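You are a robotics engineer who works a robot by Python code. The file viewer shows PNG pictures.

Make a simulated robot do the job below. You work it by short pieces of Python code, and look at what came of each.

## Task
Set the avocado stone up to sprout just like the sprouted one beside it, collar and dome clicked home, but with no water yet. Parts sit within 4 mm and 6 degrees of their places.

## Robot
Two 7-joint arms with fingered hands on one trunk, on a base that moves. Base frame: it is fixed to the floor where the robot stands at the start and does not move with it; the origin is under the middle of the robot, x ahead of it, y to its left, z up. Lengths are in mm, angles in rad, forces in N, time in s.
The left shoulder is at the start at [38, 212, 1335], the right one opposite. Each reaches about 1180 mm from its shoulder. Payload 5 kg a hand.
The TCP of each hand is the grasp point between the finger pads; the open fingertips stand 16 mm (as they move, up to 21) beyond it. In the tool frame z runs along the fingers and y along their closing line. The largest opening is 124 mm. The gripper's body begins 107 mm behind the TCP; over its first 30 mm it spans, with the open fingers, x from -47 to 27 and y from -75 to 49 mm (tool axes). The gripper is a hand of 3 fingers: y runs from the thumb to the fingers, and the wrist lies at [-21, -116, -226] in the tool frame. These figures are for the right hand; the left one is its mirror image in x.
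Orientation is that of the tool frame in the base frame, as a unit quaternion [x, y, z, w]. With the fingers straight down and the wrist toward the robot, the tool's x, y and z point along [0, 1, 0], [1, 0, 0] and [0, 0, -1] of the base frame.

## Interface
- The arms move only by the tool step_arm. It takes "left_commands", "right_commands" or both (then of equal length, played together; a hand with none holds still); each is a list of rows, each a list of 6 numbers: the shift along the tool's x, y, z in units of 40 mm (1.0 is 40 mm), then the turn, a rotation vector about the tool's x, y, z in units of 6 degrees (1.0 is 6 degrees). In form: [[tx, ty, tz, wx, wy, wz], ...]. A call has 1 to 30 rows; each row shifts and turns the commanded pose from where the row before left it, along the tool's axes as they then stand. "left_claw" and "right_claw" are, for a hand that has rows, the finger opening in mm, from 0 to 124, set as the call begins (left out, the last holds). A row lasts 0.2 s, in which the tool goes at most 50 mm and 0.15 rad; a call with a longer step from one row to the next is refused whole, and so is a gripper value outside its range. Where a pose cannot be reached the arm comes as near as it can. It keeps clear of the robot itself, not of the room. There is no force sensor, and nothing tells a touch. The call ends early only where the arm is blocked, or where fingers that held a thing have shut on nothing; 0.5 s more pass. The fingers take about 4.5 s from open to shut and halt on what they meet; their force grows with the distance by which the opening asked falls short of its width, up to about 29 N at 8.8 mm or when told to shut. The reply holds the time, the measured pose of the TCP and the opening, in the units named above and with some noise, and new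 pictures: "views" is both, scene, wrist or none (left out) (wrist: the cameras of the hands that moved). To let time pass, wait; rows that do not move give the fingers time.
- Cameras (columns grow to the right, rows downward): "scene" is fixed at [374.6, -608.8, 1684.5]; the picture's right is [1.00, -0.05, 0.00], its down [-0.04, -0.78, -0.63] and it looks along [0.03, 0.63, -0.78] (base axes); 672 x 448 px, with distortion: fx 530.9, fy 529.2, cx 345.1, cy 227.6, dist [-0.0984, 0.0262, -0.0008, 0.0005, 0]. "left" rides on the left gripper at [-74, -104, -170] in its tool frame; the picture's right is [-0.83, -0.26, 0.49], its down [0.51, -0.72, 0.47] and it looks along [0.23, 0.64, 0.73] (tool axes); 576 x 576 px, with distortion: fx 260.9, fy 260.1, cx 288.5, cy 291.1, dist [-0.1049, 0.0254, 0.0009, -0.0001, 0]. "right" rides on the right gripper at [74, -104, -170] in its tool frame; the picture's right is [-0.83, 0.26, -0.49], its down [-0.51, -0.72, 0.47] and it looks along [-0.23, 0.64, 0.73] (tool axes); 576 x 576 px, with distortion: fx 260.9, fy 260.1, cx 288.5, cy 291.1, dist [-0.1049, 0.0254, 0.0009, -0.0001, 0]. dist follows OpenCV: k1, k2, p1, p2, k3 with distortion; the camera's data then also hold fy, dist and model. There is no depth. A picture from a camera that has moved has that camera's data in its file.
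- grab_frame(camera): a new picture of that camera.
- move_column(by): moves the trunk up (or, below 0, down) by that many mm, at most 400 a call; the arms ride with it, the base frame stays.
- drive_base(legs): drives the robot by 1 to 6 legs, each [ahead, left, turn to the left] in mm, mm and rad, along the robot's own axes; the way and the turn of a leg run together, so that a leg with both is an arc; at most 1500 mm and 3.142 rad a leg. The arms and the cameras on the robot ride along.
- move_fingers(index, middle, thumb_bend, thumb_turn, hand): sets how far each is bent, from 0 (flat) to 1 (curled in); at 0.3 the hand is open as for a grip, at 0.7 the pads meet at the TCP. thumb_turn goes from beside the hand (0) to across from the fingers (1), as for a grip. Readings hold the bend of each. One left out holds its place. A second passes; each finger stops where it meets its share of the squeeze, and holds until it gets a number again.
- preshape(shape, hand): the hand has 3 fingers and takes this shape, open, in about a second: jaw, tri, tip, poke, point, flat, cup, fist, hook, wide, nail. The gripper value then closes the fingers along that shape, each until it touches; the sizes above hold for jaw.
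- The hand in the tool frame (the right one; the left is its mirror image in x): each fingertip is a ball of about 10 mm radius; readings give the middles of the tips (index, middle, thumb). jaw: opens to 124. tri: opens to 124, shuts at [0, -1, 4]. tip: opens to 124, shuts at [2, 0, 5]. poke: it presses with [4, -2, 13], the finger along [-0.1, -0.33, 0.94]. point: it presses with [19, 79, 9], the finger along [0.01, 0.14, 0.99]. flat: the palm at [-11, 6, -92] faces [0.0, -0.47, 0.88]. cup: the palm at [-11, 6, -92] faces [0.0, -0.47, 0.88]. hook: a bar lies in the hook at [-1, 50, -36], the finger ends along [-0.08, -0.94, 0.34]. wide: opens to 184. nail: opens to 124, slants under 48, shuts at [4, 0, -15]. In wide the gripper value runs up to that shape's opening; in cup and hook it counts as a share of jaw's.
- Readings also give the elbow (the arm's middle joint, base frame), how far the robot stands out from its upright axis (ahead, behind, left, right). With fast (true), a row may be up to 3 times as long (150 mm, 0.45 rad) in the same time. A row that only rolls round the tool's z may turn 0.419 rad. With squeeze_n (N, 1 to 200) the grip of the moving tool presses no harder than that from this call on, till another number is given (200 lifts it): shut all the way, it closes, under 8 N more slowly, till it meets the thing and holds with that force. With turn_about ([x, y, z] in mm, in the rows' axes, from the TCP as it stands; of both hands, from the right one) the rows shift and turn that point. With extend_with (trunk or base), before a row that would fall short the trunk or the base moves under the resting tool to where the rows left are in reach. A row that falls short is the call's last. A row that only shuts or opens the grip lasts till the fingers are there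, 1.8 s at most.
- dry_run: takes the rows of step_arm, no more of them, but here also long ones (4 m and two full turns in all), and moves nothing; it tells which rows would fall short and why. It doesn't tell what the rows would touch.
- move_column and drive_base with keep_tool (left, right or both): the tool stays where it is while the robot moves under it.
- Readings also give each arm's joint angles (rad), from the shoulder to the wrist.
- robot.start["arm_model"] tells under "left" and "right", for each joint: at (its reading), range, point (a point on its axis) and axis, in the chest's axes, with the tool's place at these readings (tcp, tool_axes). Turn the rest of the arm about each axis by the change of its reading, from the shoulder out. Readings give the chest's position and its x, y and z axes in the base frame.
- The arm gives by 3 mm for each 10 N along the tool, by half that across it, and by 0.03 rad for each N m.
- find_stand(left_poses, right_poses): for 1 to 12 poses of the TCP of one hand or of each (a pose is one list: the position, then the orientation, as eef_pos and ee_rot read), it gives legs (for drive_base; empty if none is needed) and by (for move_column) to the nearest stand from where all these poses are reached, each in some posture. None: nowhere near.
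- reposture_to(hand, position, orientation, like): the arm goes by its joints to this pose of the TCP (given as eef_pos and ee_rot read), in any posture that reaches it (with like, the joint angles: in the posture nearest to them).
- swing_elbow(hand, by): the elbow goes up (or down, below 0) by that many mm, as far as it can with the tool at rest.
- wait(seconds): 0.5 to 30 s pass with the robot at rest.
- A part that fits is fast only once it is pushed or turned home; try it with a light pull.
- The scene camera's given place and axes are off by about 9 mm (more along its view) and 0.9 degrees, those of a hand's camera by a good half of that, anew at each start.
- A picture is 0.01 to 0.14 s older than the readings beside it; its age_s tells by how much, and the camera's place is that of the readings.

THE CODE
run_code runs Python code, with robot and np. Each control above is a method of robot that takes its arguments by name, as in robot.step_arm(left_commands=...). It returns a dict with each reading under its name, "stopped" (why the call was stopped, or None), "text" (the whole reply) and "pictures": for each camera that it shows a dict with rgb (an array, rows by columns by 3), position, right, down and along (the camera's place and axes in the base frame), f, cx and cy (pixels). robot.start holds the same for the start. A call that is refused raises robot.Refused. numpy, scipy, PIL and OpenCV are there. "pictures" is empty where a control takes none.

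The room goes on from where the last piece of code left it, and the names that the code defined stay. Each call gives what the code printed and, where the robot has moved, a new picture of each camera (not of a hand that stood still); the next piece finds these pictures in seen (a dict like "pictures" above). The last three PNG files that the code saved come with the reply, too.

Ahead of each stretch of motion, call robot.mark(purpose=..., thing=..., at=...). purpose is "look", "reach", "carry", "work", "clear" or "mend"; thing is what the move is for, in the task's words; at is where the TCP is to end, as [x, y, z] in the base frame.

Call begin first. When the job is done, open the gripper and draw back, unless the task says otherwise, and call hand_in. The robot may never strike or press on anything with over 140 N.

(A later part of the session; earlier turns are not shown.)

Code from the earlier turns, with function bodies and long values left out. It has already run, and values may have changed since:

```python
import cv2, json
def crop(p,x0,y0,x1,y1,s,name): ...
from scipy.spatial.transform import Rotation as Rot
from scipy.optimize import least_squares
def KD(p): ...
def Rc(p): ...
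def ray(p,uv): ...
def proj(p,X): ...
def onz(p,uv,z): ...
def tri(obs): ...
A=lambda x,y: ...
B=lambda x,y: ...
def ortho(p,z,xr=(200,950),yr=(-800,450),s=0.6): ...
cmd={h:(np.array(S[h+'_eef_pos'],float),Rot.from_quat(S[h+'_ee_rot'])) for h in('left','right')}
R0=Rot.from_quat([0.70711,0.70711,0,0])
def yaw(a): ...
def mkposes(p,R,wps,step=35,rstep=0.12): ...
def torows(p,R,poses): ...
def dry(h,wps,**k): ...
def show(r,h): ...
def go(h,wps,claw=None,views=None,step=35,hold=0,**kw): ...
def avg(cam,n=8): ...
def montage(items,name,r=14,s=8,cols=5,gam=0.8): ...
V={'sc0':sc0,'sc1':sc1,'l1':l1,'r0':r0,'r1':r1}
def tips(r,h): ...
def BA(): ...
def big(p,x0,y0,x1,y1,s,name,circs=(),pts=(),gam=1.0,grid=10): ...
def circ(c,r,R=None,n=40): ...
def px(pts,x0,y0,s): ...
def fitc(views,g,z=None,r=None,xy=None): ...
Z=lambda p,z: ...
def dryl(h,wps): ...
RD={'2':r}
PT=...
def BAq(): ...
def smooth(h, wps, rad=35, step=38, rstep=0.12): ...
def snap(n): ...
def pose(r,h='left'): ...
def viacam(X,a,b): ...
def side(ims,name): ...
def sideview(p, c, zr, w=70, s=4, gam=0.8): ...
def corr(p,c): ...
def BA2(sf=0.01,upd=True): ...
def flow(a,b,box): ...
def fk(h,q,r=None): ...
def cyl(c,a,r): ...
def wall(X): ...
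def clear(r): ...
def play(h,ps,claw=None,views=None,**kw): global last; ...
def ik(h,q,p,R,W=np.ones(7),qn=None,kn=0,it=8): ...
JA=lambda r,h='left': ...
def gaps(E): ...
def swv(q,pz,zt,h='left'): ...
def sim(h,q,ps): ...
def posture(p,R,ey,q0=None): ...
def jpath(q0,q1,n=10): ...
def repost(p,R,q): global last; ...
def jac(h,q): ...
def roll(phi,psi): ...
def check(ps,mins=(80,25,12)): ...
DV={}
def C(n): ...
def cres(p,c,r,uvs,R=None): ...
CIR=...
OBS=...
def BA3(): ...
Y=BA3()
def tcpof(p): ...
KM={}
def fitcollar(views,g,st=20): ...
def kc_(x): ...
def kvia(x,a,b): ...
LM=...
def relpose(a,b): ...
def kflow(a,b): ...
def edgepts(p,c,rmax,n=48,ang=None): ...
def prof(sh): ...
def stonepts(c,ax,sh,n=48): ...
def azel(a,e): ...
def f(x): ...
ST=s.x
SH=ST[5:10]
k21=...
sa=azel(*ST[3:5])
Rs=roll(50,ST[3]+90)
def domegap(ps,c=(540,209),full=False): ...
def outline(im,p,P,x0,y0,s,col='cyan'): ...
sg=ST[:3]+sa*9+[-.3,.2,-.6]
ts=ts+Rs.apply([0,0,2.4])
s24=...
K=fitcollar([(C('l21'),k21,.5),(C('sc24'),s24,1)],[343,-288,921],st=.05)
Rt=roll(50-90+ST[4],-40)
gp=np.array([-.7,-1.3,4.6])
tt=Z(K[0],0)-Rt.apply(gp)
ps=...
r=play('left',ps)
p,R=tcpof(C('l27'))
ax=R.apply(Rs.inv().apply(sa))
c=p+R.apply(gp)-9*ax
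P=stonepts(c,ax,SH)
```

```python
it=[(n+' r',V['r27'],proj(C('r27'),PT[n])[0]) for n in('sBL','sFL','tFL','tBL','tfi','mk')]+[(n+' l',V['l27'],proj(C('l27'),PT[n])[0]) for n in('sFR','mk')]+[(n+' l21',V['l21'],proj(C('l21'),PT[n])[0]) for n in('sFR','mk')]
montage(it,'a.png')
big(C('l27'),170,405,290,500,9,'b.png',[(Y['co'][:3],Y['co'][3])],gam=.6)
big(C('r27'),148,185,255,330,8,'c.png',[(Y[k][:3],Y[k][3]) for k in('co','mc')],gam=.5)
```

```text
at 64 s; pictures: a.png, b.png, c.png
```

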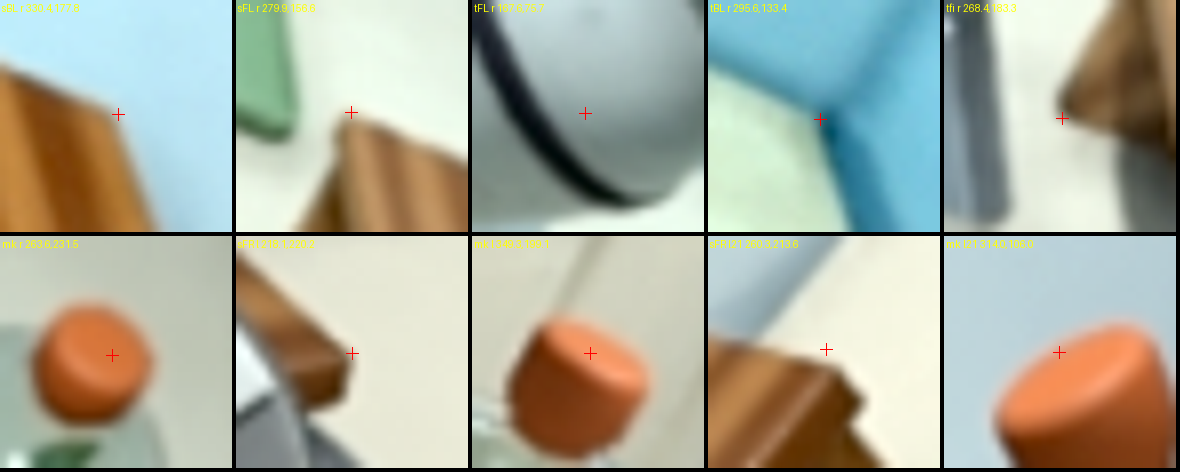

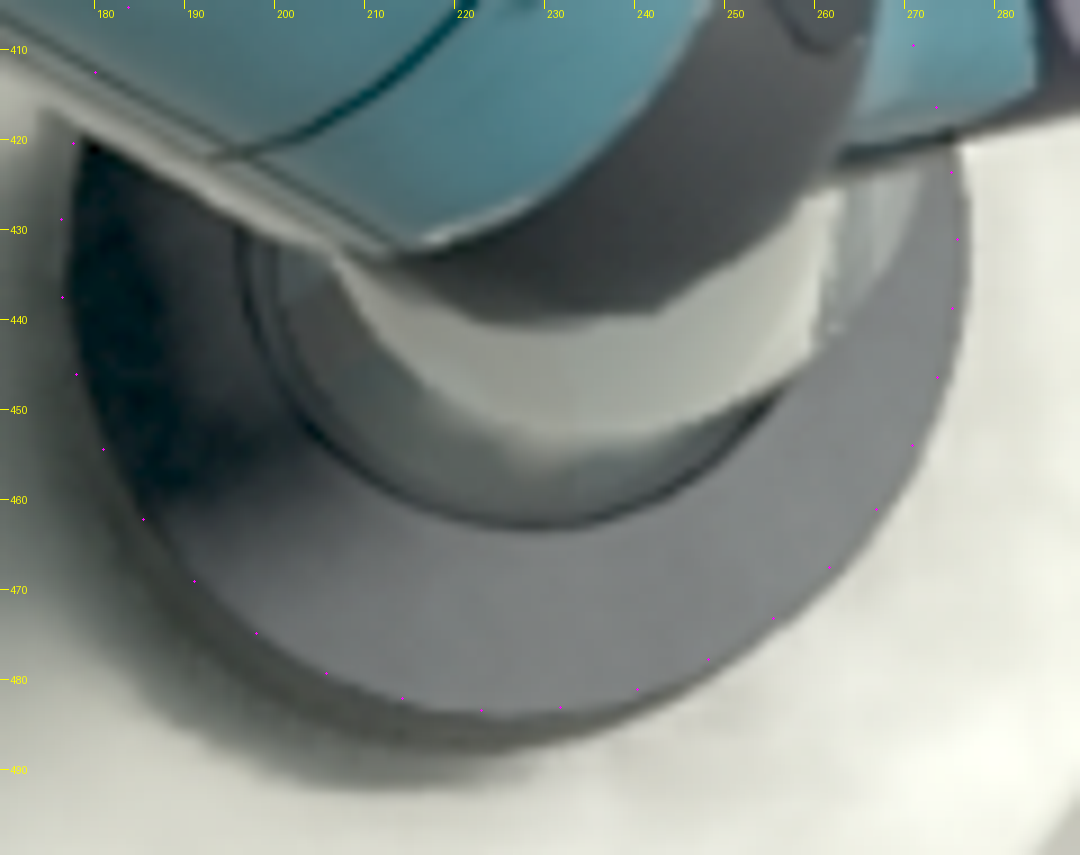

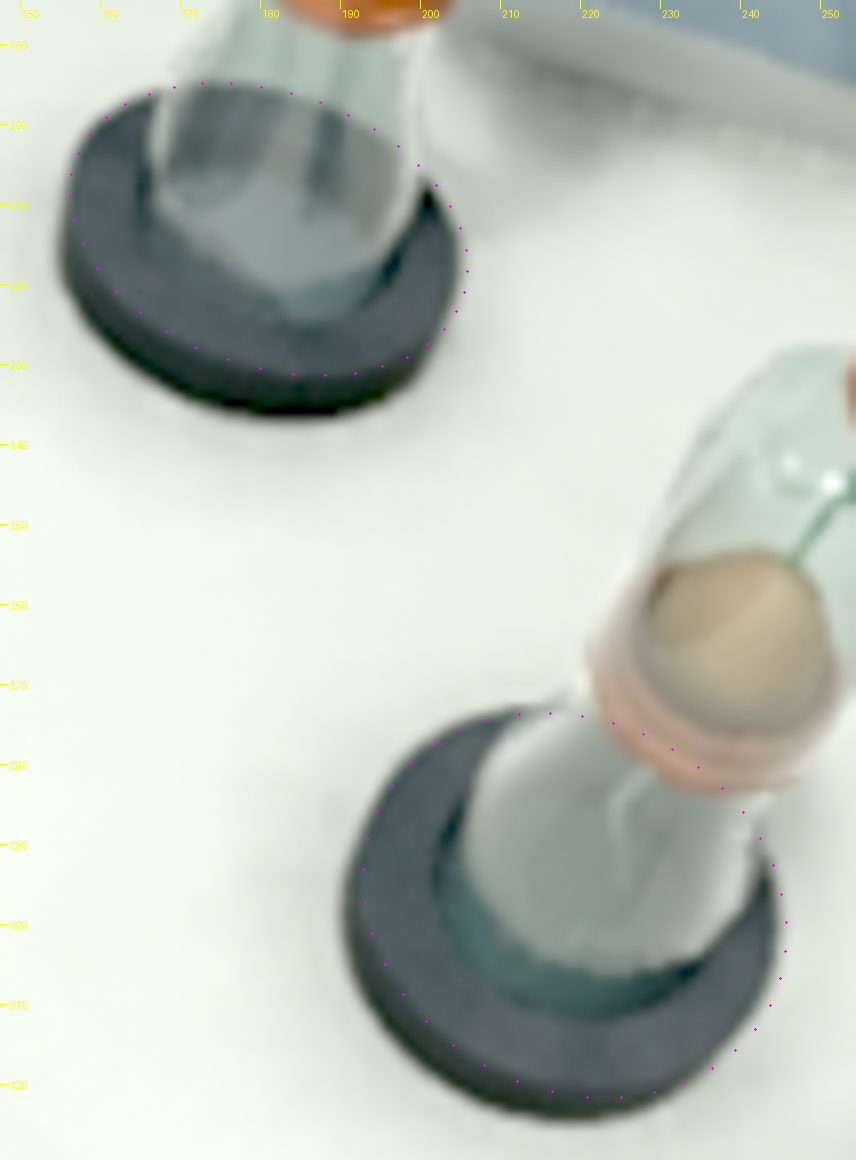

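```python
print(flow('r24','r27',(190,220,275,325)))
OBS+=[('sBL','r27',(330.1,177.6)),('sFL','r27',(279.4,156.7)),('tBL','r27',(295.4,133.3)),('tfi','r27',(267.7,183.3)),('mk','r27',(261.6,230.6)),('sFR','l27',(218.4,220.1)),('mk','l27',(350,199)),('sFR','l21',(261.6,215.4)),('mk','l21',(315.6,108.8))]
CD={c[0]:c for c in CIR}
CD['co'][1].extend([('l27',px([(962,160),(972,250),(955,380),(900,500),(790,618),(650,693),(510,715),(380,696),(250,627),(140,505),(80,370),(68,280)],170,405,9)),
('r27',px([(75,150),(120,104),(220,82),(320,100),(440,195),(463,265),(420,350),(320,376),(200,348),(100,275)],148,185,8)),
('l21',px([(520,266),(590,257),(690,280),(780,350),(840,460),(857,570),(830,690),(740,795),(600,853),(490,842),(400,790)],250,310,6))])
CD['ci'][1].append(('l27',px([(235,250),(255,360),(320,460),(420,517),(530,535),(650,510),(740,452)],170,405,9)))
CD['mc'][1].append(('r27',px([(520,706),(440,738),(380,805),(765,855),(779,930),(750,1025),(680,1083),(590,1097),(480,1067)],148,185,8)))
off=lambda L,d:[(x-d,y) for x,y in L]
CIR+=[('Kt',[('l21',k21['top']),('sc24',s24['top']),('r27',px(off([(810,187),(870,158),(940,172),(1000,210),(1040,260)],595),160,150,10)),('l27',px([(205,463),(240,462)],220,290,7))],[342,-290,920,26.2]),
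('Kf',[('l21',k21['fl']),('sc24',s24['fl']),('r27',px(off([(677,450),(700,525),(770,580),(850,600),(930,578),(968,515)],560),165,130,10))],[342,-290,910,30.3])]
Y=BA3()
so={'l27':px([(248,450),(275,405),(310,367),(350,340),(410,315),(475,306),(530,320),(575,360),(603,420),(616,490),(610,555),(585,610)],220,290,7),
'sc27':px([(143,285),(150,225),(200,172),(250,161),(305,178),(340,212),(160,340),(200,380),(245,393),(295,383)],270,325,8),
'r27':px(off([(741,295),(752,240),(815,182),(870,162),(910,178),(940,225),(953,280),(752,350),(790,395),(850,418),(900,405)],560),165,130,10)}
D2=np.stack([np.cos(np.linspace(0,2*np.pi,180,endpoint=False)),np.sin(np.linspace(0,2*np.pi,180,endpoint=False))])
def tiltax(a,b): return Rot.from_rotvec(np.radians([a,b,0])).apply([0,0,1])
def fitstone(so,g,st=30,sh=None):
    cv={v:C(v) for v in so}; sh=SH if sh is None else sh
    def f(x):
        P=stonepts(x[:3],tiltax(*x[3:5]),sh+np.array([1,1,1,0,0])*x[5]); res=[x[3:5]/st,[x[5]]]
        for v in so: res.append((np.array(so[v])@D2-(proj(cv[v],P)@D2).max(0)).max(1))
        return np.concatenate(res)
    s=least_squares(f,[*g,0,0,0],diff_step=None,loss='soft_l1',f_scale=.5); print('stone',s.x,'rms %.2f'%np.sqrt(np.mean(s.fun**2)),'sd',np.sqrt(np.diag(np.linalg.inv(s.jac.T@s.jac)))*.35); return s.x
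sx=fitstone(so,[338,-294,958]); print('tcp',tcpof(C('l27'))[0])
```

```text
[-0.09 -0.33  1.  ]
('sFR', 'r1') [ 0.83 -0.12]
('tfo', 'sc1') [-0.1  -0.79]
('mk', 'r27') [0.78 0.56]
ci [ 342.99 -289.57  802.74   38.48]
co [ 343.01 -289.56  806.25   57.73]
mc [ 401.66 -516.69  806.23   57.55]
vr [650.16 143.89 906.21  25.7 ]
ct [567.15 341.33 810.62  26.29]
cf [567.15 341.34 800.46  30.28]
kt [539.88 208.98 894.65  10.71]
db [539.88 208.99 787.51  30.37]
Kt [ 342.19 -290.29  920.69   26.82]
Kf [ 342.15 -290.52  910.53   30.48]
cost
74.53392055250396
[[11.66  5.67 -5.11  1.22 -0.23 -0.89]
 [ 4.56 -2.16 17.64 -0.09  0.01 -0.05]
 [ 3.33 -4.94 -4.94  0.24  0.09  0.04]]
[782.99 880.6 ]
{'l1': array([-0.17, -0.44, -0.35,  0.06,  0.06,  0.09]), 'l12': array([-0.42, -0.14,  0.37,  0.  , -0.05, -0.02]), 'l2': array([ 0.25,  0.33,  0.49, -0.05, -0.02,  0.08]), 'l4': array([ 0.28, -0.2 , -0.56,  0.  ,  0.02, -0.23]), 'r0': array([ 0.06,  0.54,  0.24,  0.15, -0.05,  0.06]), 'r1': array([-0.12, -0.28, -0.43,  0.01,  0.02, -0.03]), 'r2': array([ 0.01, -0.01,  0.02,  0.01, -0.01, -0.01]), 'l21': array([-0.39, -0.61, -0.49, -0.2 ,  0.1 ,  0.09]), 'l27': array([-0.4 ,  0.32,  0.66,  0.04,  0.05, -0.11]), 'r27': array([ 0.61,  0.07,  0.07, -0.01, -0.  , -0.02])}
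{'ribA': array([665.18, 322.89, 789.71]), 'ribB': array([652.91, 254.81, 788.27]), 'mk': array([ 401.57, -516.74, 1023.41])}
stone [ 336.33 -293.84  957.79   -1.33    1.02   -0.13] rms 0.32 sd [0.14 0.3  0.28 2.   1.64 0.1 ]
tcp [ 341.92 -291.9   969.09]
at 64 s; pictures: none, as the robot has not moved
```

```python
p0=cmd['left'][0]+[6.2,3.4,0]
r=go('left',[(p0+[0,0,-10],Rt,7),(p0+[0,0,-26],Rt,8)])
snap('28')
LM+=[[*PT['mk'][:2],1010],[470,-480,795],[300,-250,800],[345,-235,800],[395,-262,800]]
def track(a,b,d=None):
    # refine the pose of picture b from still landmarks shared with picture a
    DV.pop(b,None); A_,B_=C(a),C(b); X=[];U=[]; g=lambda p:cv2.cvtColor(V[p]['rgb'],cv2.COLOR_RGB2GRAY).astype(np.float32); ga,gb=g(a),g(b)
    for P in (LM if d is None else d):
        (u,v),(u2,v2)=proj(A_,P)[0],proj(B_,P)[0]
        if not(22<min(u,v,u2,v2) and max(u,v,u2,v2)<553): continue
        T=cv2.getRectSubPix(ga,(21,21),(float(u),float(v))); I=cv2.getRectSubPix(gb,(33,33),(float(u2),float(v2)))
        if T.std()<8: continue
        s=cv2.matchTemplate(I,T,cv2.TM_CCOEFF_NORMED); j,i=np.unravel_index(s.argmax(),s.shape)
        if not(0<i<12 and 0<j<12) or s.max()<.93: continue
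        W=np.array([[1,0,i],[0,1,j]],np.float32)
        try: cc_,W=cv2.findTransformECC(T,I,W,cv2.MOTION_TRANSLATION,(3,50,1e-5),None,1)
        except cv2.error: continue
        gy,gx=np.gradient(T); H=np.array([[(gx*gx).sum(),(gx*gy).sum()],[(gx*gy).sum(),(gy*gy).sum()]]); w,e=np.linalg.eigh(H/np.trace(H))
        X.append(P); U.append(([u2+W[0,2]-6,v2+W[1,2]-6],(e*np.sqrt(w)).T))
    def f(d): q=proj(corr(B_,d),X); return np.concatenate([M@(q[i]-uv)/.2 for i,(uv,M) in enumerate(U)]+[d/[1,1,1,.2,.2,.2]])
    s=least_squares(f,np.zeros(6),loss='soft_l1'); DV[b]=s.x; print(b,'n',len(X),s.x,'rms %.2f'%np.sqrt(np.mean(s.fun**2)))
RL=[PT[k] for k in('sBL','tBL','tfi')]+[PT['mk']+[0,0,-5],[*PT['mk'][:2],930],[350,-540,800],[420,-572,800],[350,-490,806],[290,-310,800],[360,-345,800]]
track('l27','l28'); track('r27','r28',RL)
def svia(x,a,b): return np.r_[kvia(x,a,b),x[5]]
s28=svia(sx,'l27','l28'); print(s28,tcpof(C('l28'))[0])
def stonepics(k,x,draw=True):
    P=stonepts(x[:3],tiltax(*x[3:5]),SH+np.array([1,1,1,0,0])*x[5]); o=outline if draw else (lambda im,*a:im)
    o(big(C('l'+k),220,290,360,430,7,None,[(Y['Kt'][:3],Y['Kt'][3])] if draw else [],gam=.7),C('l'+k),P,220,290,7).save('a.png')
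    side([o(big(C('sc'+k),270,325,340,400,8,None,[],gam=.8),C('sc'+k),P,270,325,8),o(big(C('r'+k),165,130,225,195,10,None,[],gam=.8),C('r'+k),P,165,130,10)],'b.png')
stonepics('28',s28)
```

```text
t 65.5 stopped None
  eef_pos [347.4, -287.2, 942.6]
  ee_rot [0.813, 0.378, -0.401, 0.186]
  width 31.0
  bend [0.6, 1.0, 0.59, 1.0]
  fingertips [[-1.4, 24.4, 5.0], [12.7, -3.2, -71.2], [-1.1, -27.2, 2.8]]
  joint angles [0.49, 0.229, -0.309, 1.951, 1.211, -1.442, 0.236]
  elbow [11.9, 93.4, 882.6]
  err [-4.48 -3.08 -0.62] [ 0.34 -0.23 -0.15] chest [-142.5, -216.4, 1341.2]
l28 n 10 [-0.34  0.8   1.15  0.18  0.11 -0.1 ] rms 2.85
r28 n 10 [ 0.3   0.04  0.17 -0.02 -0.01 -0.02] rms 0.15
[ 342.42 -288.28  932.58   -1.27    1.     -0.13] [ 348.01 -286.35  943.88]
at 66 s; pictures: scene, left, a.png, b.png
```

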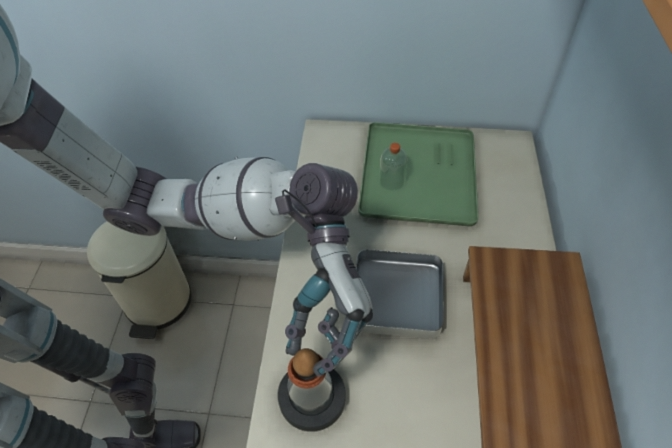

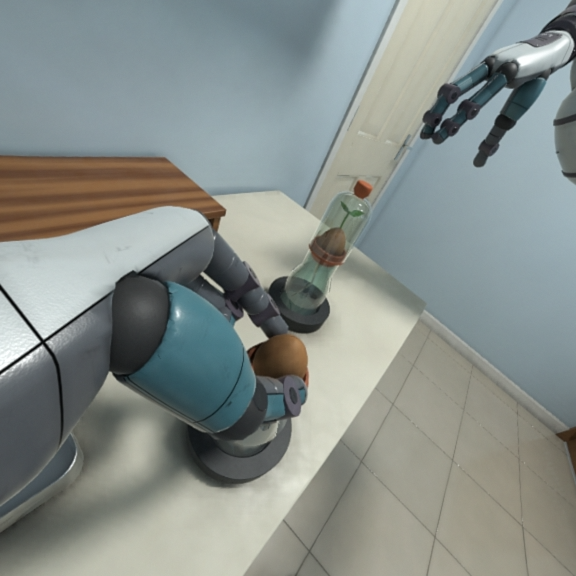

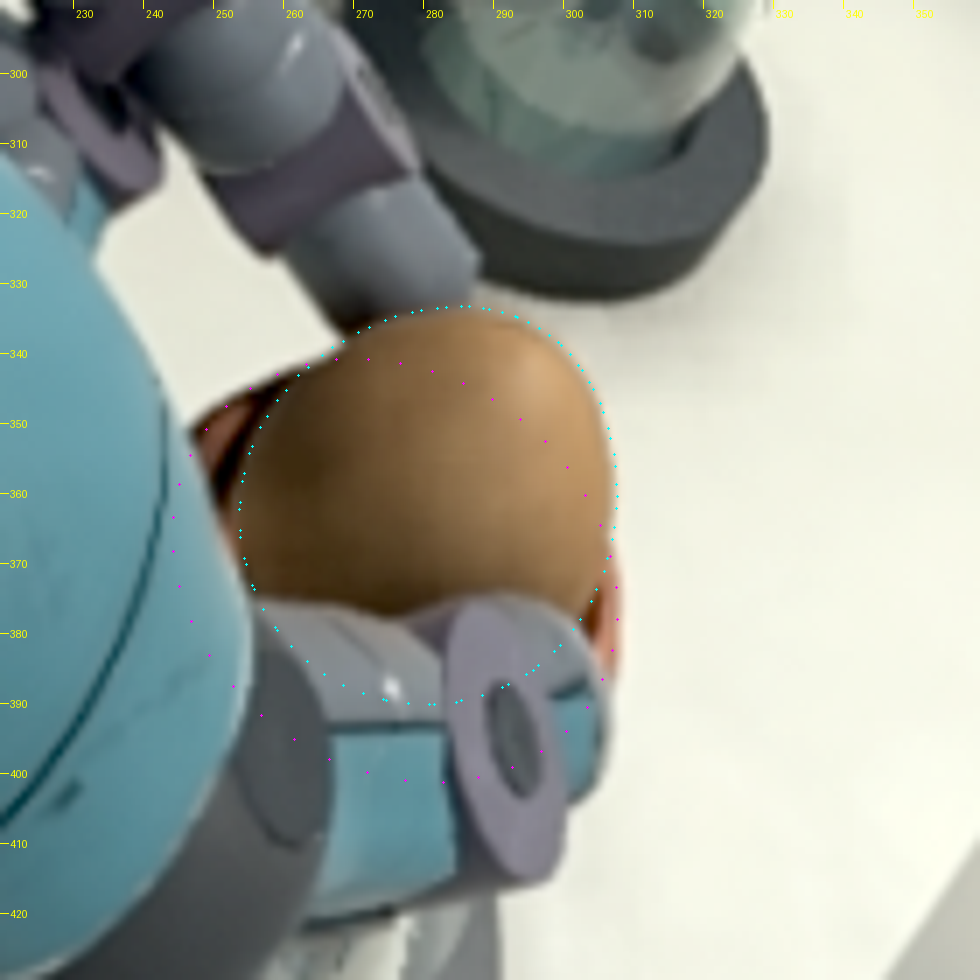

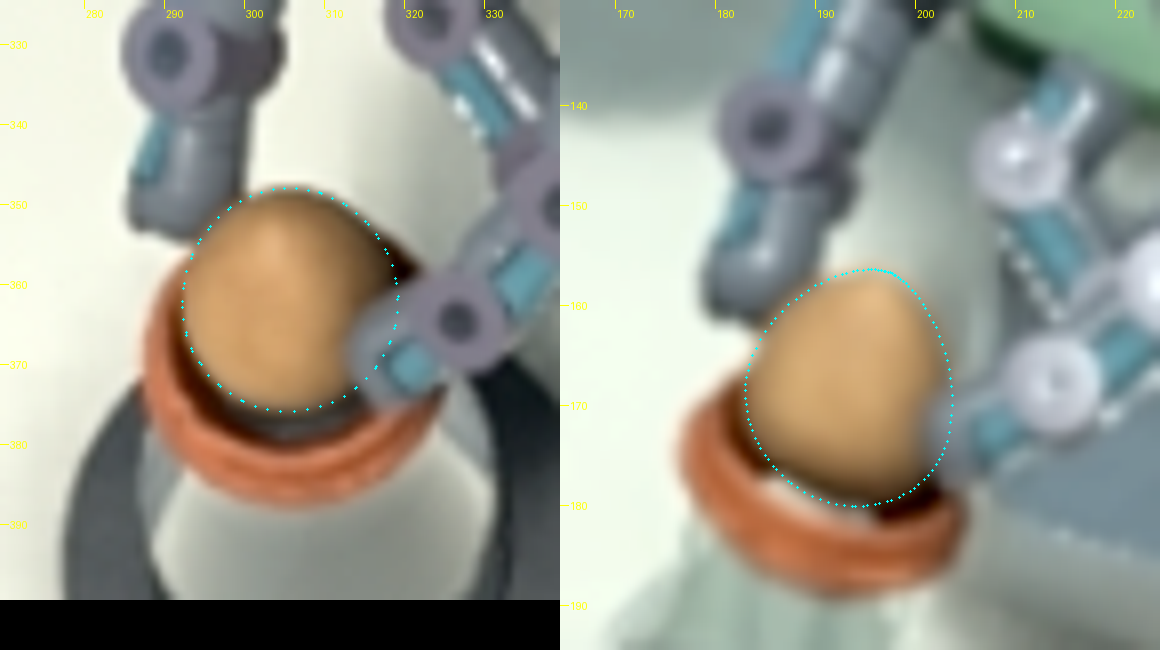

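```python
p0=cmd['left'][0]+[-.2,-1.9,0]
r=go('left',[(p0+[0,0,-3],Rt,4),(p0+[0,0,-9],Rt,3)])
snap('29'); track('l28','l29'); track('r28','r29',RL)
s29=svia(sx,'l27','l29'); print(s29,tcpof(C('l29'))[0]); stonepics('29',s29)
```

```text
t 66.6 stopped None
  eef_pos [348.3, -287.8, 935.4]
  ee_rot [0.814, 0.377, -0.401, 0.188]
  width 31.1
  bend [0.6, 1.0, 0.59, 1.0]
  fingertips [[-1.4, 24.4, 5.0], [12.7, -3.2, -71.2], [-2.5, -26.9, 2.8]]
  joint angles [0.483, 0.229, -0.312, 1.937, 1.21, -1.428, 0.215]
  elbow [3.9, 92.5, 884.7]
  err [-3.38 -1.78  1.18] [ 0.13 -0.38 -0.19] chest [-141.9, -216.0, 1340.7]
l29 n 16 [ 2.61 -3.25  0.91  0.77  0.42 -0.36] rms 2.49
r29 n 10 [ 0.28 -0.19  0.05 -0.01 -0.03 -0.01] rms 0.13
[ 343.15 -290.96  927.1    -0.72    0.86   -0.13] [ 348.72 -289.15  938.44]
at 67 s; pictures: scene, left, a.png, b.png
```

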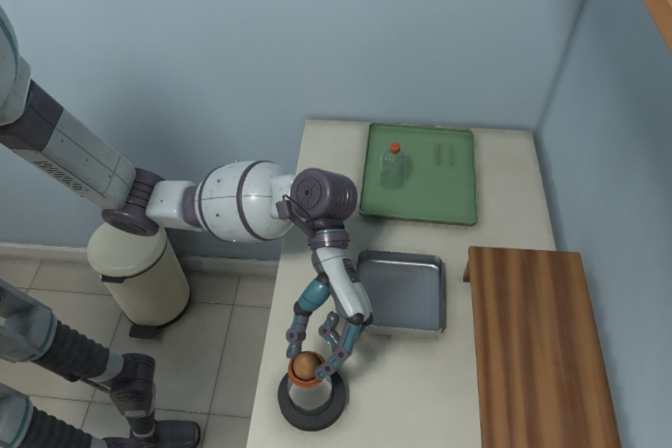

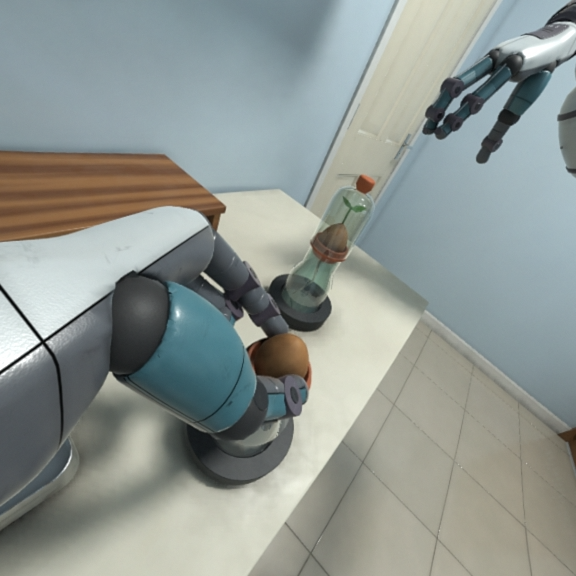

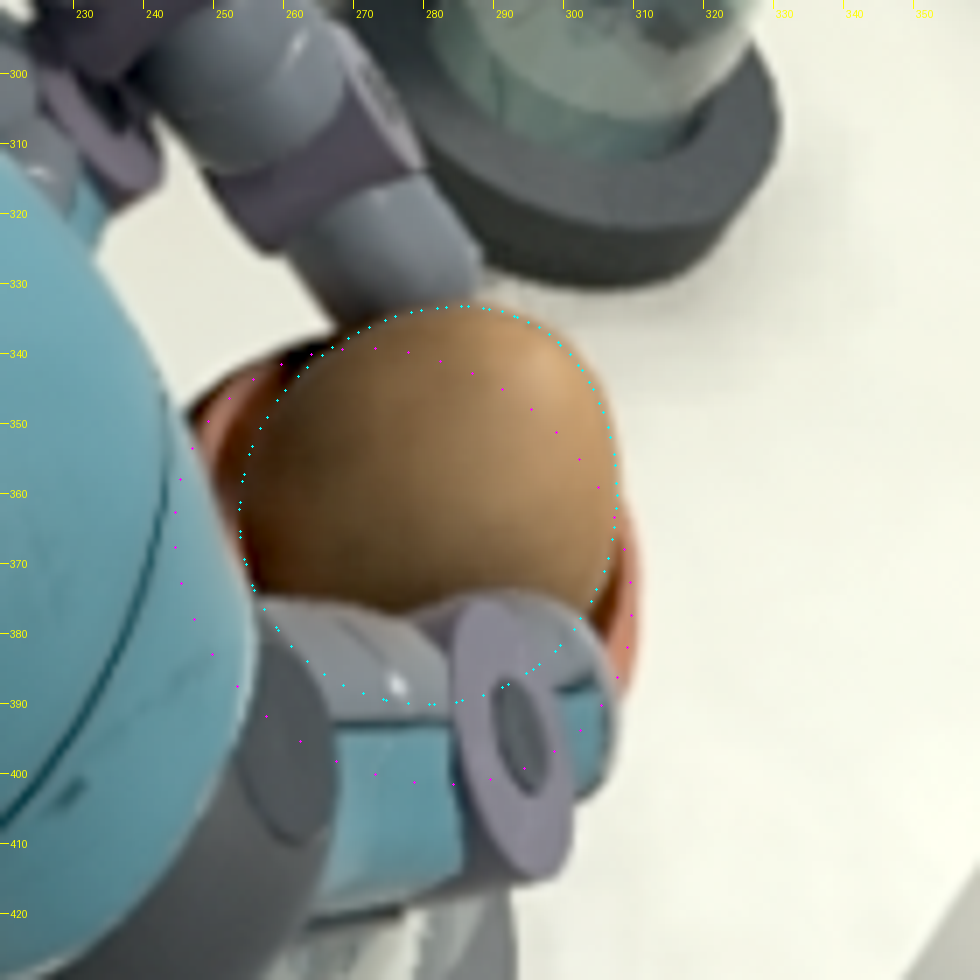

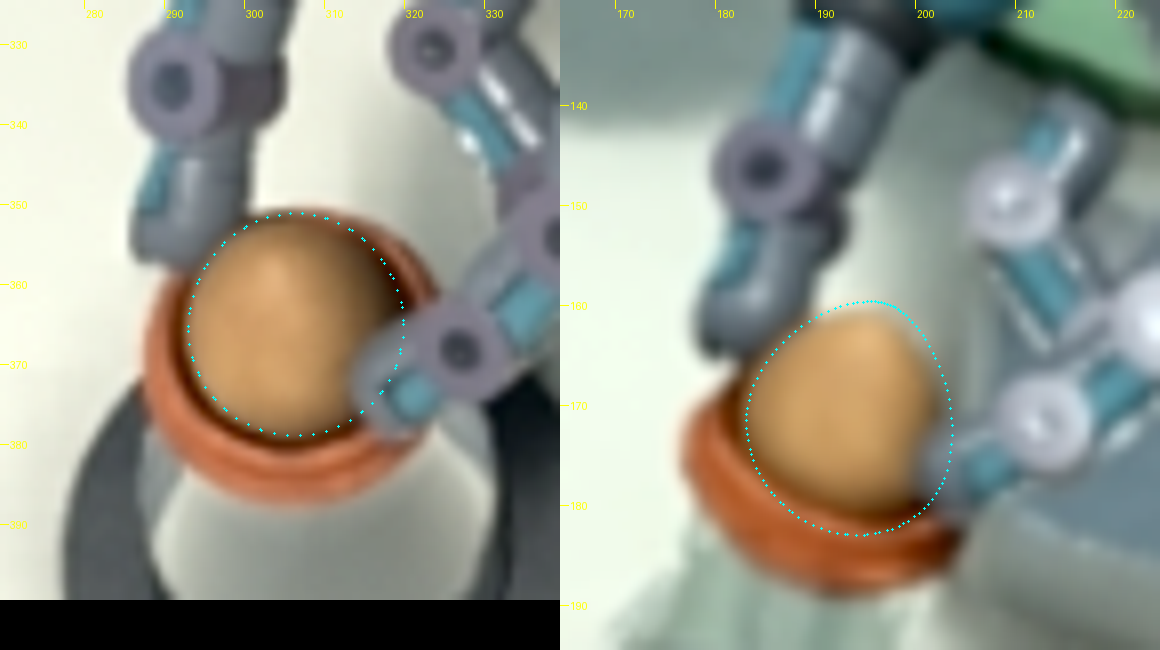

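```python
LL=[PT['mk']+[0,0,-8],[*PT['mk'][:2],982],[*PT['mk'][:2],930],PT['sFR'],[790,-525,881],[350,-490,795],[345,-530,800],[300,-250,800],[345,-232,800],[385,-245,800],[188,-905,783]]
track('l27','l28',LL); track('l28','l29',LL)
print(svia(sx,'l27','l28'),svia(sx,'l27','l29'))
so={'l29':px([(245,470),(275,405),(315,362),(360,335),(420,312),(480,303),(535,318),(580,360),(608,425),(620,490),(612,555),(588,610)],220,290,7),
'sc29':px([(180,330),(195,265),(240,225),(290,216),(345,235),(205,395),(250,428),(295,435),(340,422)],270,325,8),
'r29':px(off([(742,420),(760,370),(815,320),(860,306),(905,325),(930,370),(760,470),(800,503)],560),165,130,10)}
sx29=fitstone(so,[342,-290,925])
print('thumb',flow('l28','l29',(270,385,302,415)),'index',flow('l28','l29',(255,305,284,330)),'stone',flow('l28','l29',(288,333,311,358)),'collar scene',flow('sc28','sc29',(286,376,310,390)))
```

```text
l28 n 8 [-0.41  0.95  1.13  0.16  0.08 -0.09] rms 0.76
l29 n 10 [ 0.06  0.99  1.38  0.22  0.02 -0.2 ] rms 0.81
[ 342.34 -288.27  932.53   -1.3     1.01   -0.13] [ 342.76 -290.26  924.44   -1.42    0.86   -0.13]
stone [ 342.45 -289.69  925.      1.41    1.47   -0.12] rms 0.49 sd [0.15 0.28 0.3  1.56 1.54 0.12]
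thumb [ 1.05 -0.43  0.98] index [0.51 0.15 0.97] stone [ 1.14 -1.32  0.97] collar scene [0.09 0.38 0.89]
at 67 s; pictures: none, as the robot has not moved
```

```python
robot.mark(purpose='clear',thing='avocado stone',at=list(cmd['left'][0]+[20,25,60]))
r=play('left',[cmd['left']],claw=60)
snap('30'); track('l29','l30',LL); track('r29','r30',RL)
stonepics('30',np.r_[342.2,-290.3,924.5,0,0,-.12])
```

```text
t 68.3 stopped None
  eef_pos [347.7, -287.3, 933.4]
  ee_rot [0.813, 0.379, -0.401, 0.187]
  width 59.5
  bend [0.5, 0.93, 0.51, 1.0]
  fingertips [[-0.2, 39.0, 5.4], [12.8, -4.2, -57.3], [0.4, -42.1, 3.3]]
  joint angles [0.482, 0.229, -0.312, 1.937, 1.208, -1.429, 0.216]
  elbow [5.6, 92.6, 882.5]
  err [-3.98 -1.28 -0.82] [ 0.29 -0.25 -0.01] chest [-141.4, -215.7, 1340.6]
l30 n 9 [-1.06  0.1   0.08  0.08  0.1  -0.12] rms 0.62
r30 n 10 [ 0.28 -0.11 -0.03 -0.01 -0.04 -0.  ] rms 0.12
at 68 s; pictures: scene, left, a.png, b.png
```

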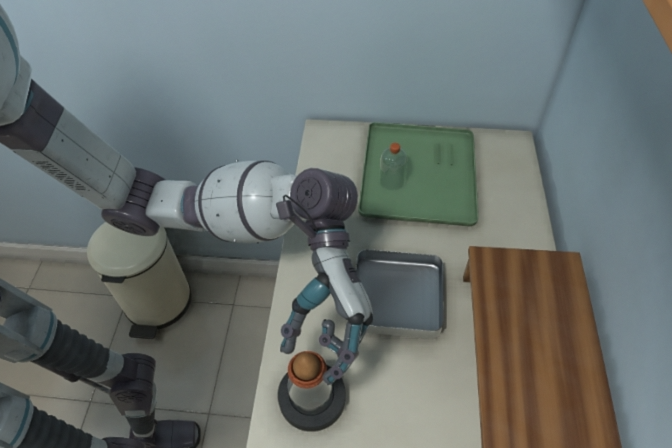

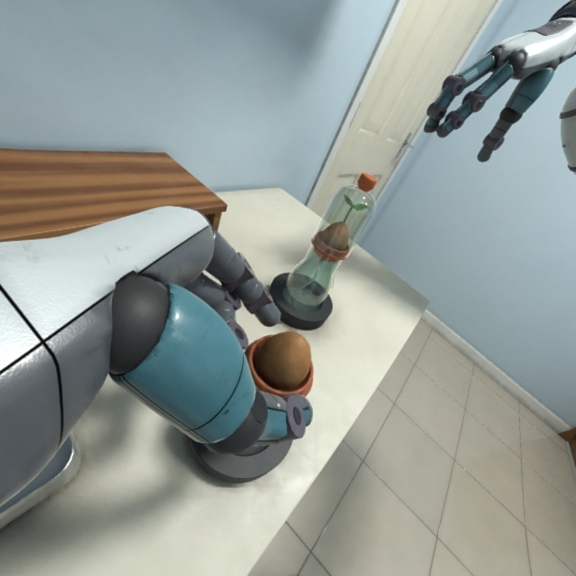

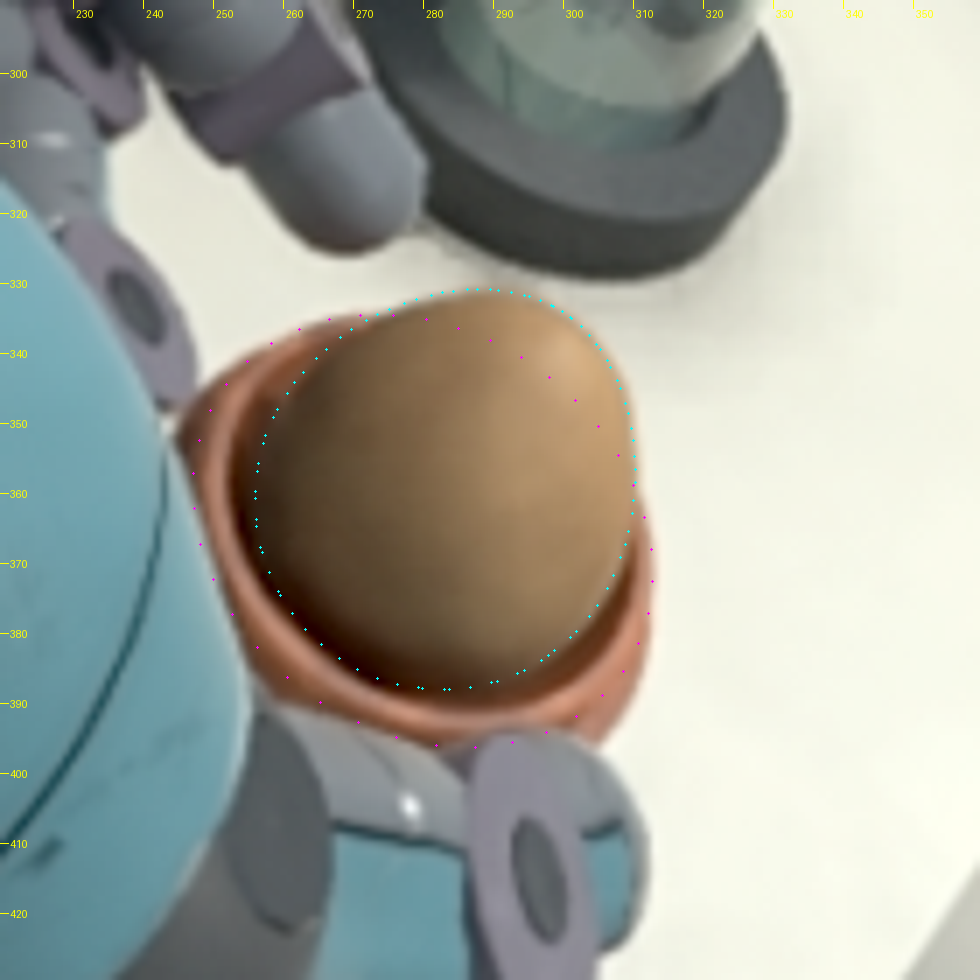

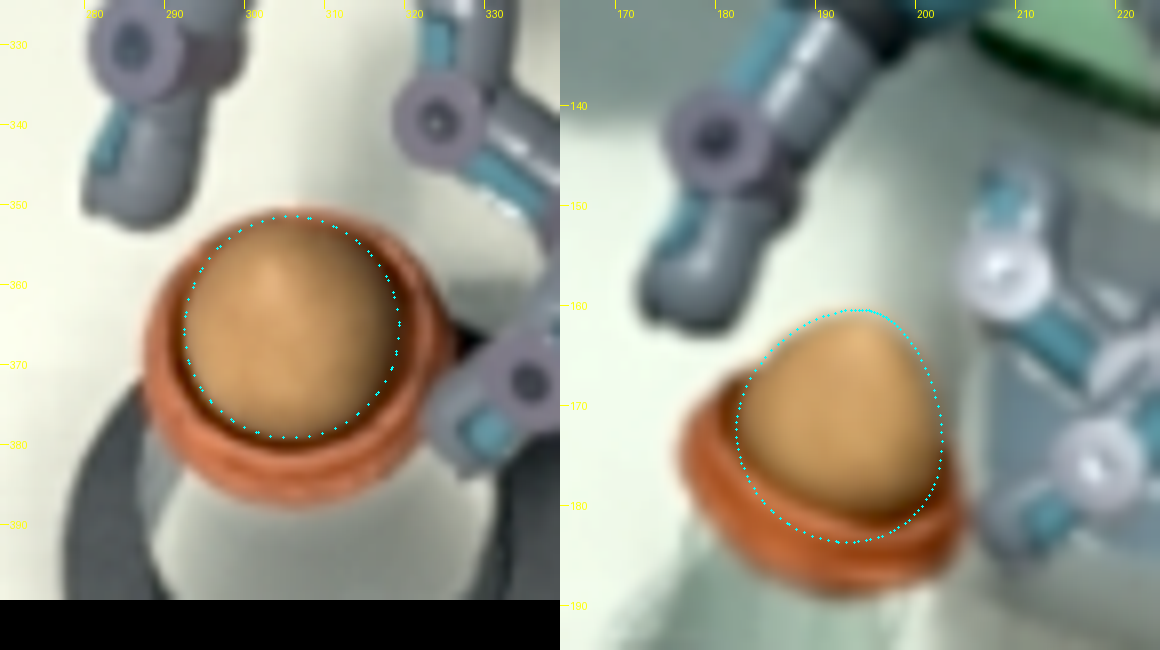

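```python
p0=cmd['left'][0]; Rm=yaw(-38)*R0
robot.mark(purpose='clear',thing='avocado stone',at=[425,-100,965])
ps=check(smooth('left',[(p0+Rt.apply([0,0,-55])+[0,0,8],Rt),([428,-98,965],Rm)],rad=20))
r=play('left',ps)
robot.mark(purpose='reach',thing='dome',at=[540,206,852])
r=robot.preshape(shape='jaw',hand='left'); last=r; show(r,'left')
snap('31'); track('r30','r31',RL); print(tcpof(C('l31'))[0])
side([sideview(C('l31'),PT['mk'],(860,980),w=45,s=6.5),sideview(C('l31'),Y['Kt'],(860,980),w=45,s=6.5)],'a.png')
u,v=proj(C('l31'),[342,-290,925])[0].astype(int); print(u-45,v-45); big(C('l31'),u-45,v-45,u+45,v+45,11,'b.png'); o31=(u-45,v-45)
```

```text
11 rows; gaps [165.37 254.45 386.06] q [ 0.65  0.56 -0.4   2.17  0.74 -1.53  0.09] q4max 2.17 elbow [ 60.89 235.18 960.96]
t 71.0 stopped None
  eef_pos [426.9, -98.3, 964.4]
  ee_rot [0.9, 0.436, 0.004, -0.002]
  width 59.5
  bend [0.5, 0.93, 0.51, 1.0]
  fingertips [[-0.2, 39.0, 5.4], [12.8, -4.2, -57.3], [0.4, -42.1, 3.3]]
  joint angles [0.649, 0.553, -0.398, 2.178, 0.731, -1.531, 0.08]
  elbow [58.6, 232.8, 959.9]
  err [-1.1 -0.3 -0.6] [ 0.41 -0.31 -0.3 ] chest [-142.0, -215.1, 1340.0]
t 71.9 stopped None
  eef_pos [427.0, -98.8, 964.3]
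  ee_rot [0.9, 0.436, 0.002, -0.002]
  width 113.3
  bend [0.31, 0.36, 0.34, 0.97]
  fingertips [[-7.9, 69.1, 4.6], [15.2, 62.6, 5.5], [-0.2, -70.9, 3.2]]
  joint angles [0.649, 0.553, -0.396, 2.178, 0.733, -1.531, 0.082]
  elbow [58.6, 232.8, 959.9]
  err [-1.  -0.8 -0.7] [ 0.31 -0.11 -0.3 ] chest [-142.0, -215.1, 1339.9]
r31 n 10 [ 0.25 -0.09  0.02 -0.01 -0.04 -0.01] rms 0.11
[427.15 -98.3  964.98]
440 154
at 73 s; pictures: scene, left, a.png, b.png
```

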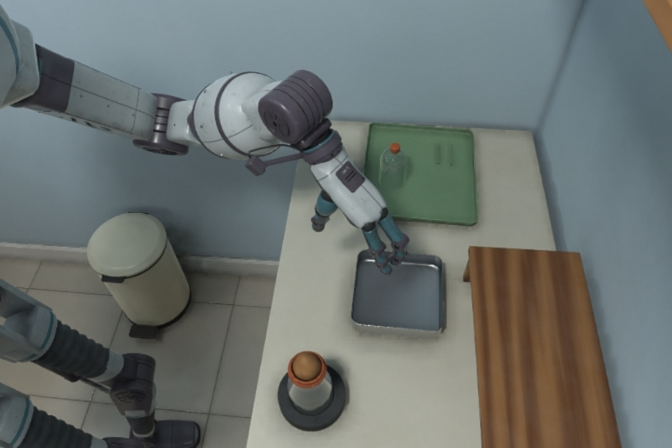

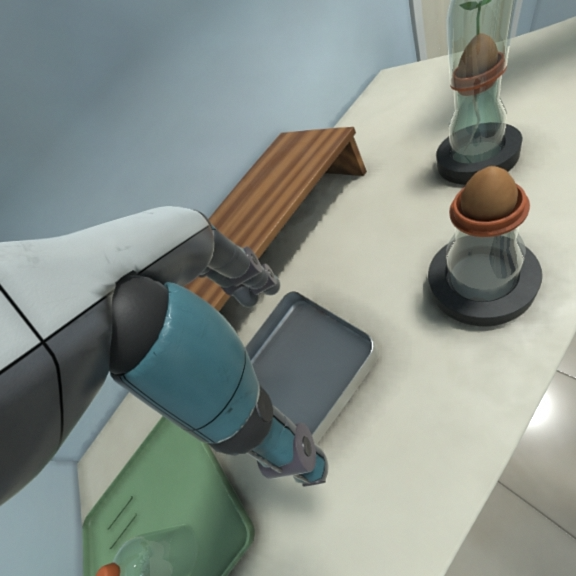

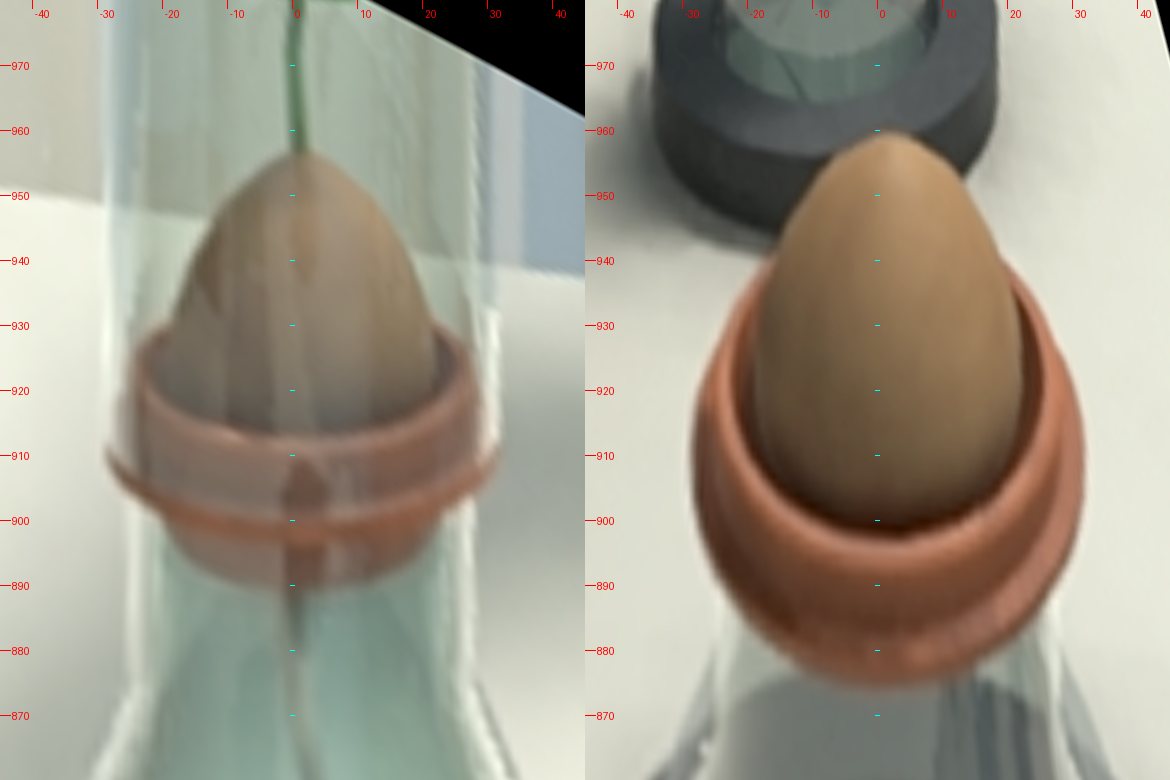

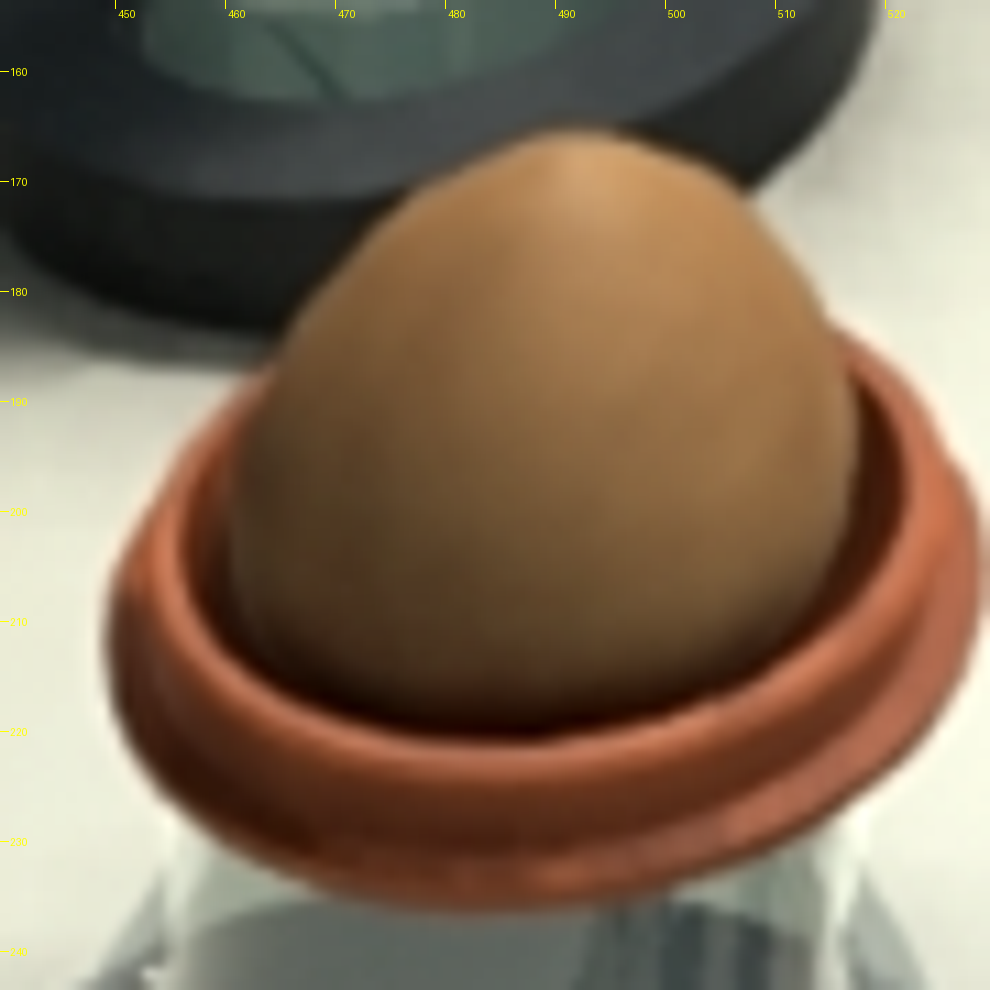

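```python
k31={'fl':px([(103,640),(130,770),(210,850),(340,900),(480,913),(640,897),(780,848),(890,770),(960,680),(981,570)],*o31,11),'ti':px([(180,550),(210,630),(290,695),(400,733),(510,742),(640,720),(770,675),(870,590),(907,500)],*o31,11)}
k30={'ti':px([(232,470),(250,560),(310,645),(400,695),(480,705),(560,680),(615,625),(635,550)],220,290,7),'top':px([(208,470),(228,570),(300,675),(400,722),(590,700),(640,630),(652,560)],220,290,7)}
for v,d in(('l31',k31),('l30',k30)):
    B_=C(v); base=DV.get(v,np.zeros(6))
    s=least_squares(lambda x:np.concatenate([cres(corr(B_,x),Y['Kt'][:3]+[0,0,KM[k][0]-.5],KM[k][1],uv)/.4 for k,uv in d.items()]+[x/[1.5,1.5,1.5,.2,.2,.2]]),np.zeros(6)); DV[v]=base+s.x; print(v,s.x,np.sqrt(np.mean(s.fun**2)))
so={'l31':px([(228,510),(245,420),(290,335),(360,250),(430,187),(510,143),(580,127),(660,142),(740,190),(800,275),(840,350),(860,440),(845,530)],*o31,11),
'l30':px([(380,315),(440,295),(500,286),(560,305),(605,350),(630,410),(637,480),(625,555),(585,625),(275,575),(258,490),(280,410)],220,290,7),
'sc30':px([(182,330),(197,268),(240,227),(205,395),(250,429),(295,436),(345,420),(385,378)],270,325,8),
'r30':px(off([(738,420),(760,367),(810,322),(858,307),(903,330),(930,380),(941,440)],560),165,130,10)}
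sx30=fitstone(so,[342,-290,925])
Rd=yaw(-10)*R0; td=Z(Y['kt'],0)-Rd.apply([3,-.5,0])
ps=smooth('left',[(Z(td+[-8,-25,0],950),Rd),(Z(td,925),Rd)],rad=20)
check(ps+mkposes(*ps[-1],[(Z(td,852),Rd)]),mins=(-999,-999,-999));
```

```text
l31 [1.13 0.44 3.35 0.05 0.04 0.03] 1.5146157777637586
l30 [-0.49  0.55  0.11  0.05  0.07 -0.04] 0.7196291632486547
stone [ 341.98 -289.53  924.26    2.42   -0.71   -0.08] rms 0.32 sd [0.1  0.2  0.24 1.2  1.08 0.08]
14 rows; gaps [ 94.5   88.1  126.28] q [ 0.51  0.69 -0.09  1.71  0.73 -1.21 -0.  ] q4max 2.17 elbow [  0.05 297.36 980.88]
at 73 s; pictures: none, as the robot has not moved
```

```python
robot.mark(purpose='reach',thing='dome',at=list(Z(td,852)))
r=play('left',ps,claw=84); clear(r)
snap('32'); print(tcpof(C('l32'))[0])
dcs=[(Y[k][:3],Y[k][3]) for k in('kt','db')]
big(C('l32'),245,305,375,435,8,'a.png',dcs,tips(r,'left'))
sideview(C('l13'),Y['kt'],(770,910),w=50,s=7).save('b.png')
```

```text
t 75.4 stopped None
  eef_pos [541.9, 203.4, 926.4]
  ee_rot [0.767, 0.642, 0.002, 0.0]
  width 83.9
  bend [0.43, 0.43, 0.43, 0.99]
  fingertips [[-8.2, 51.8, 5.2], [15.5, 51.8, 4.7], [-0.2, -52.7, 3.2]]
  joint angles [0.576, 0.735, -0.079, 1.791, 0.768, -1.319, 0.049]
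  elbow [18.4, 311.5, 1004.1]
  err [ 2.05 -2.54  1.4 ] [ 0.15 -0.18 -0.14] chest [-142.5, -215.0, 1340.3]
wall gap elbow 95.89613750262873 forearm 88.30433835002182 wrist 128.72791980876488
[542.5  202.83 926.41]
at 75 s; pictures: scene, left, a.png, b.png
```

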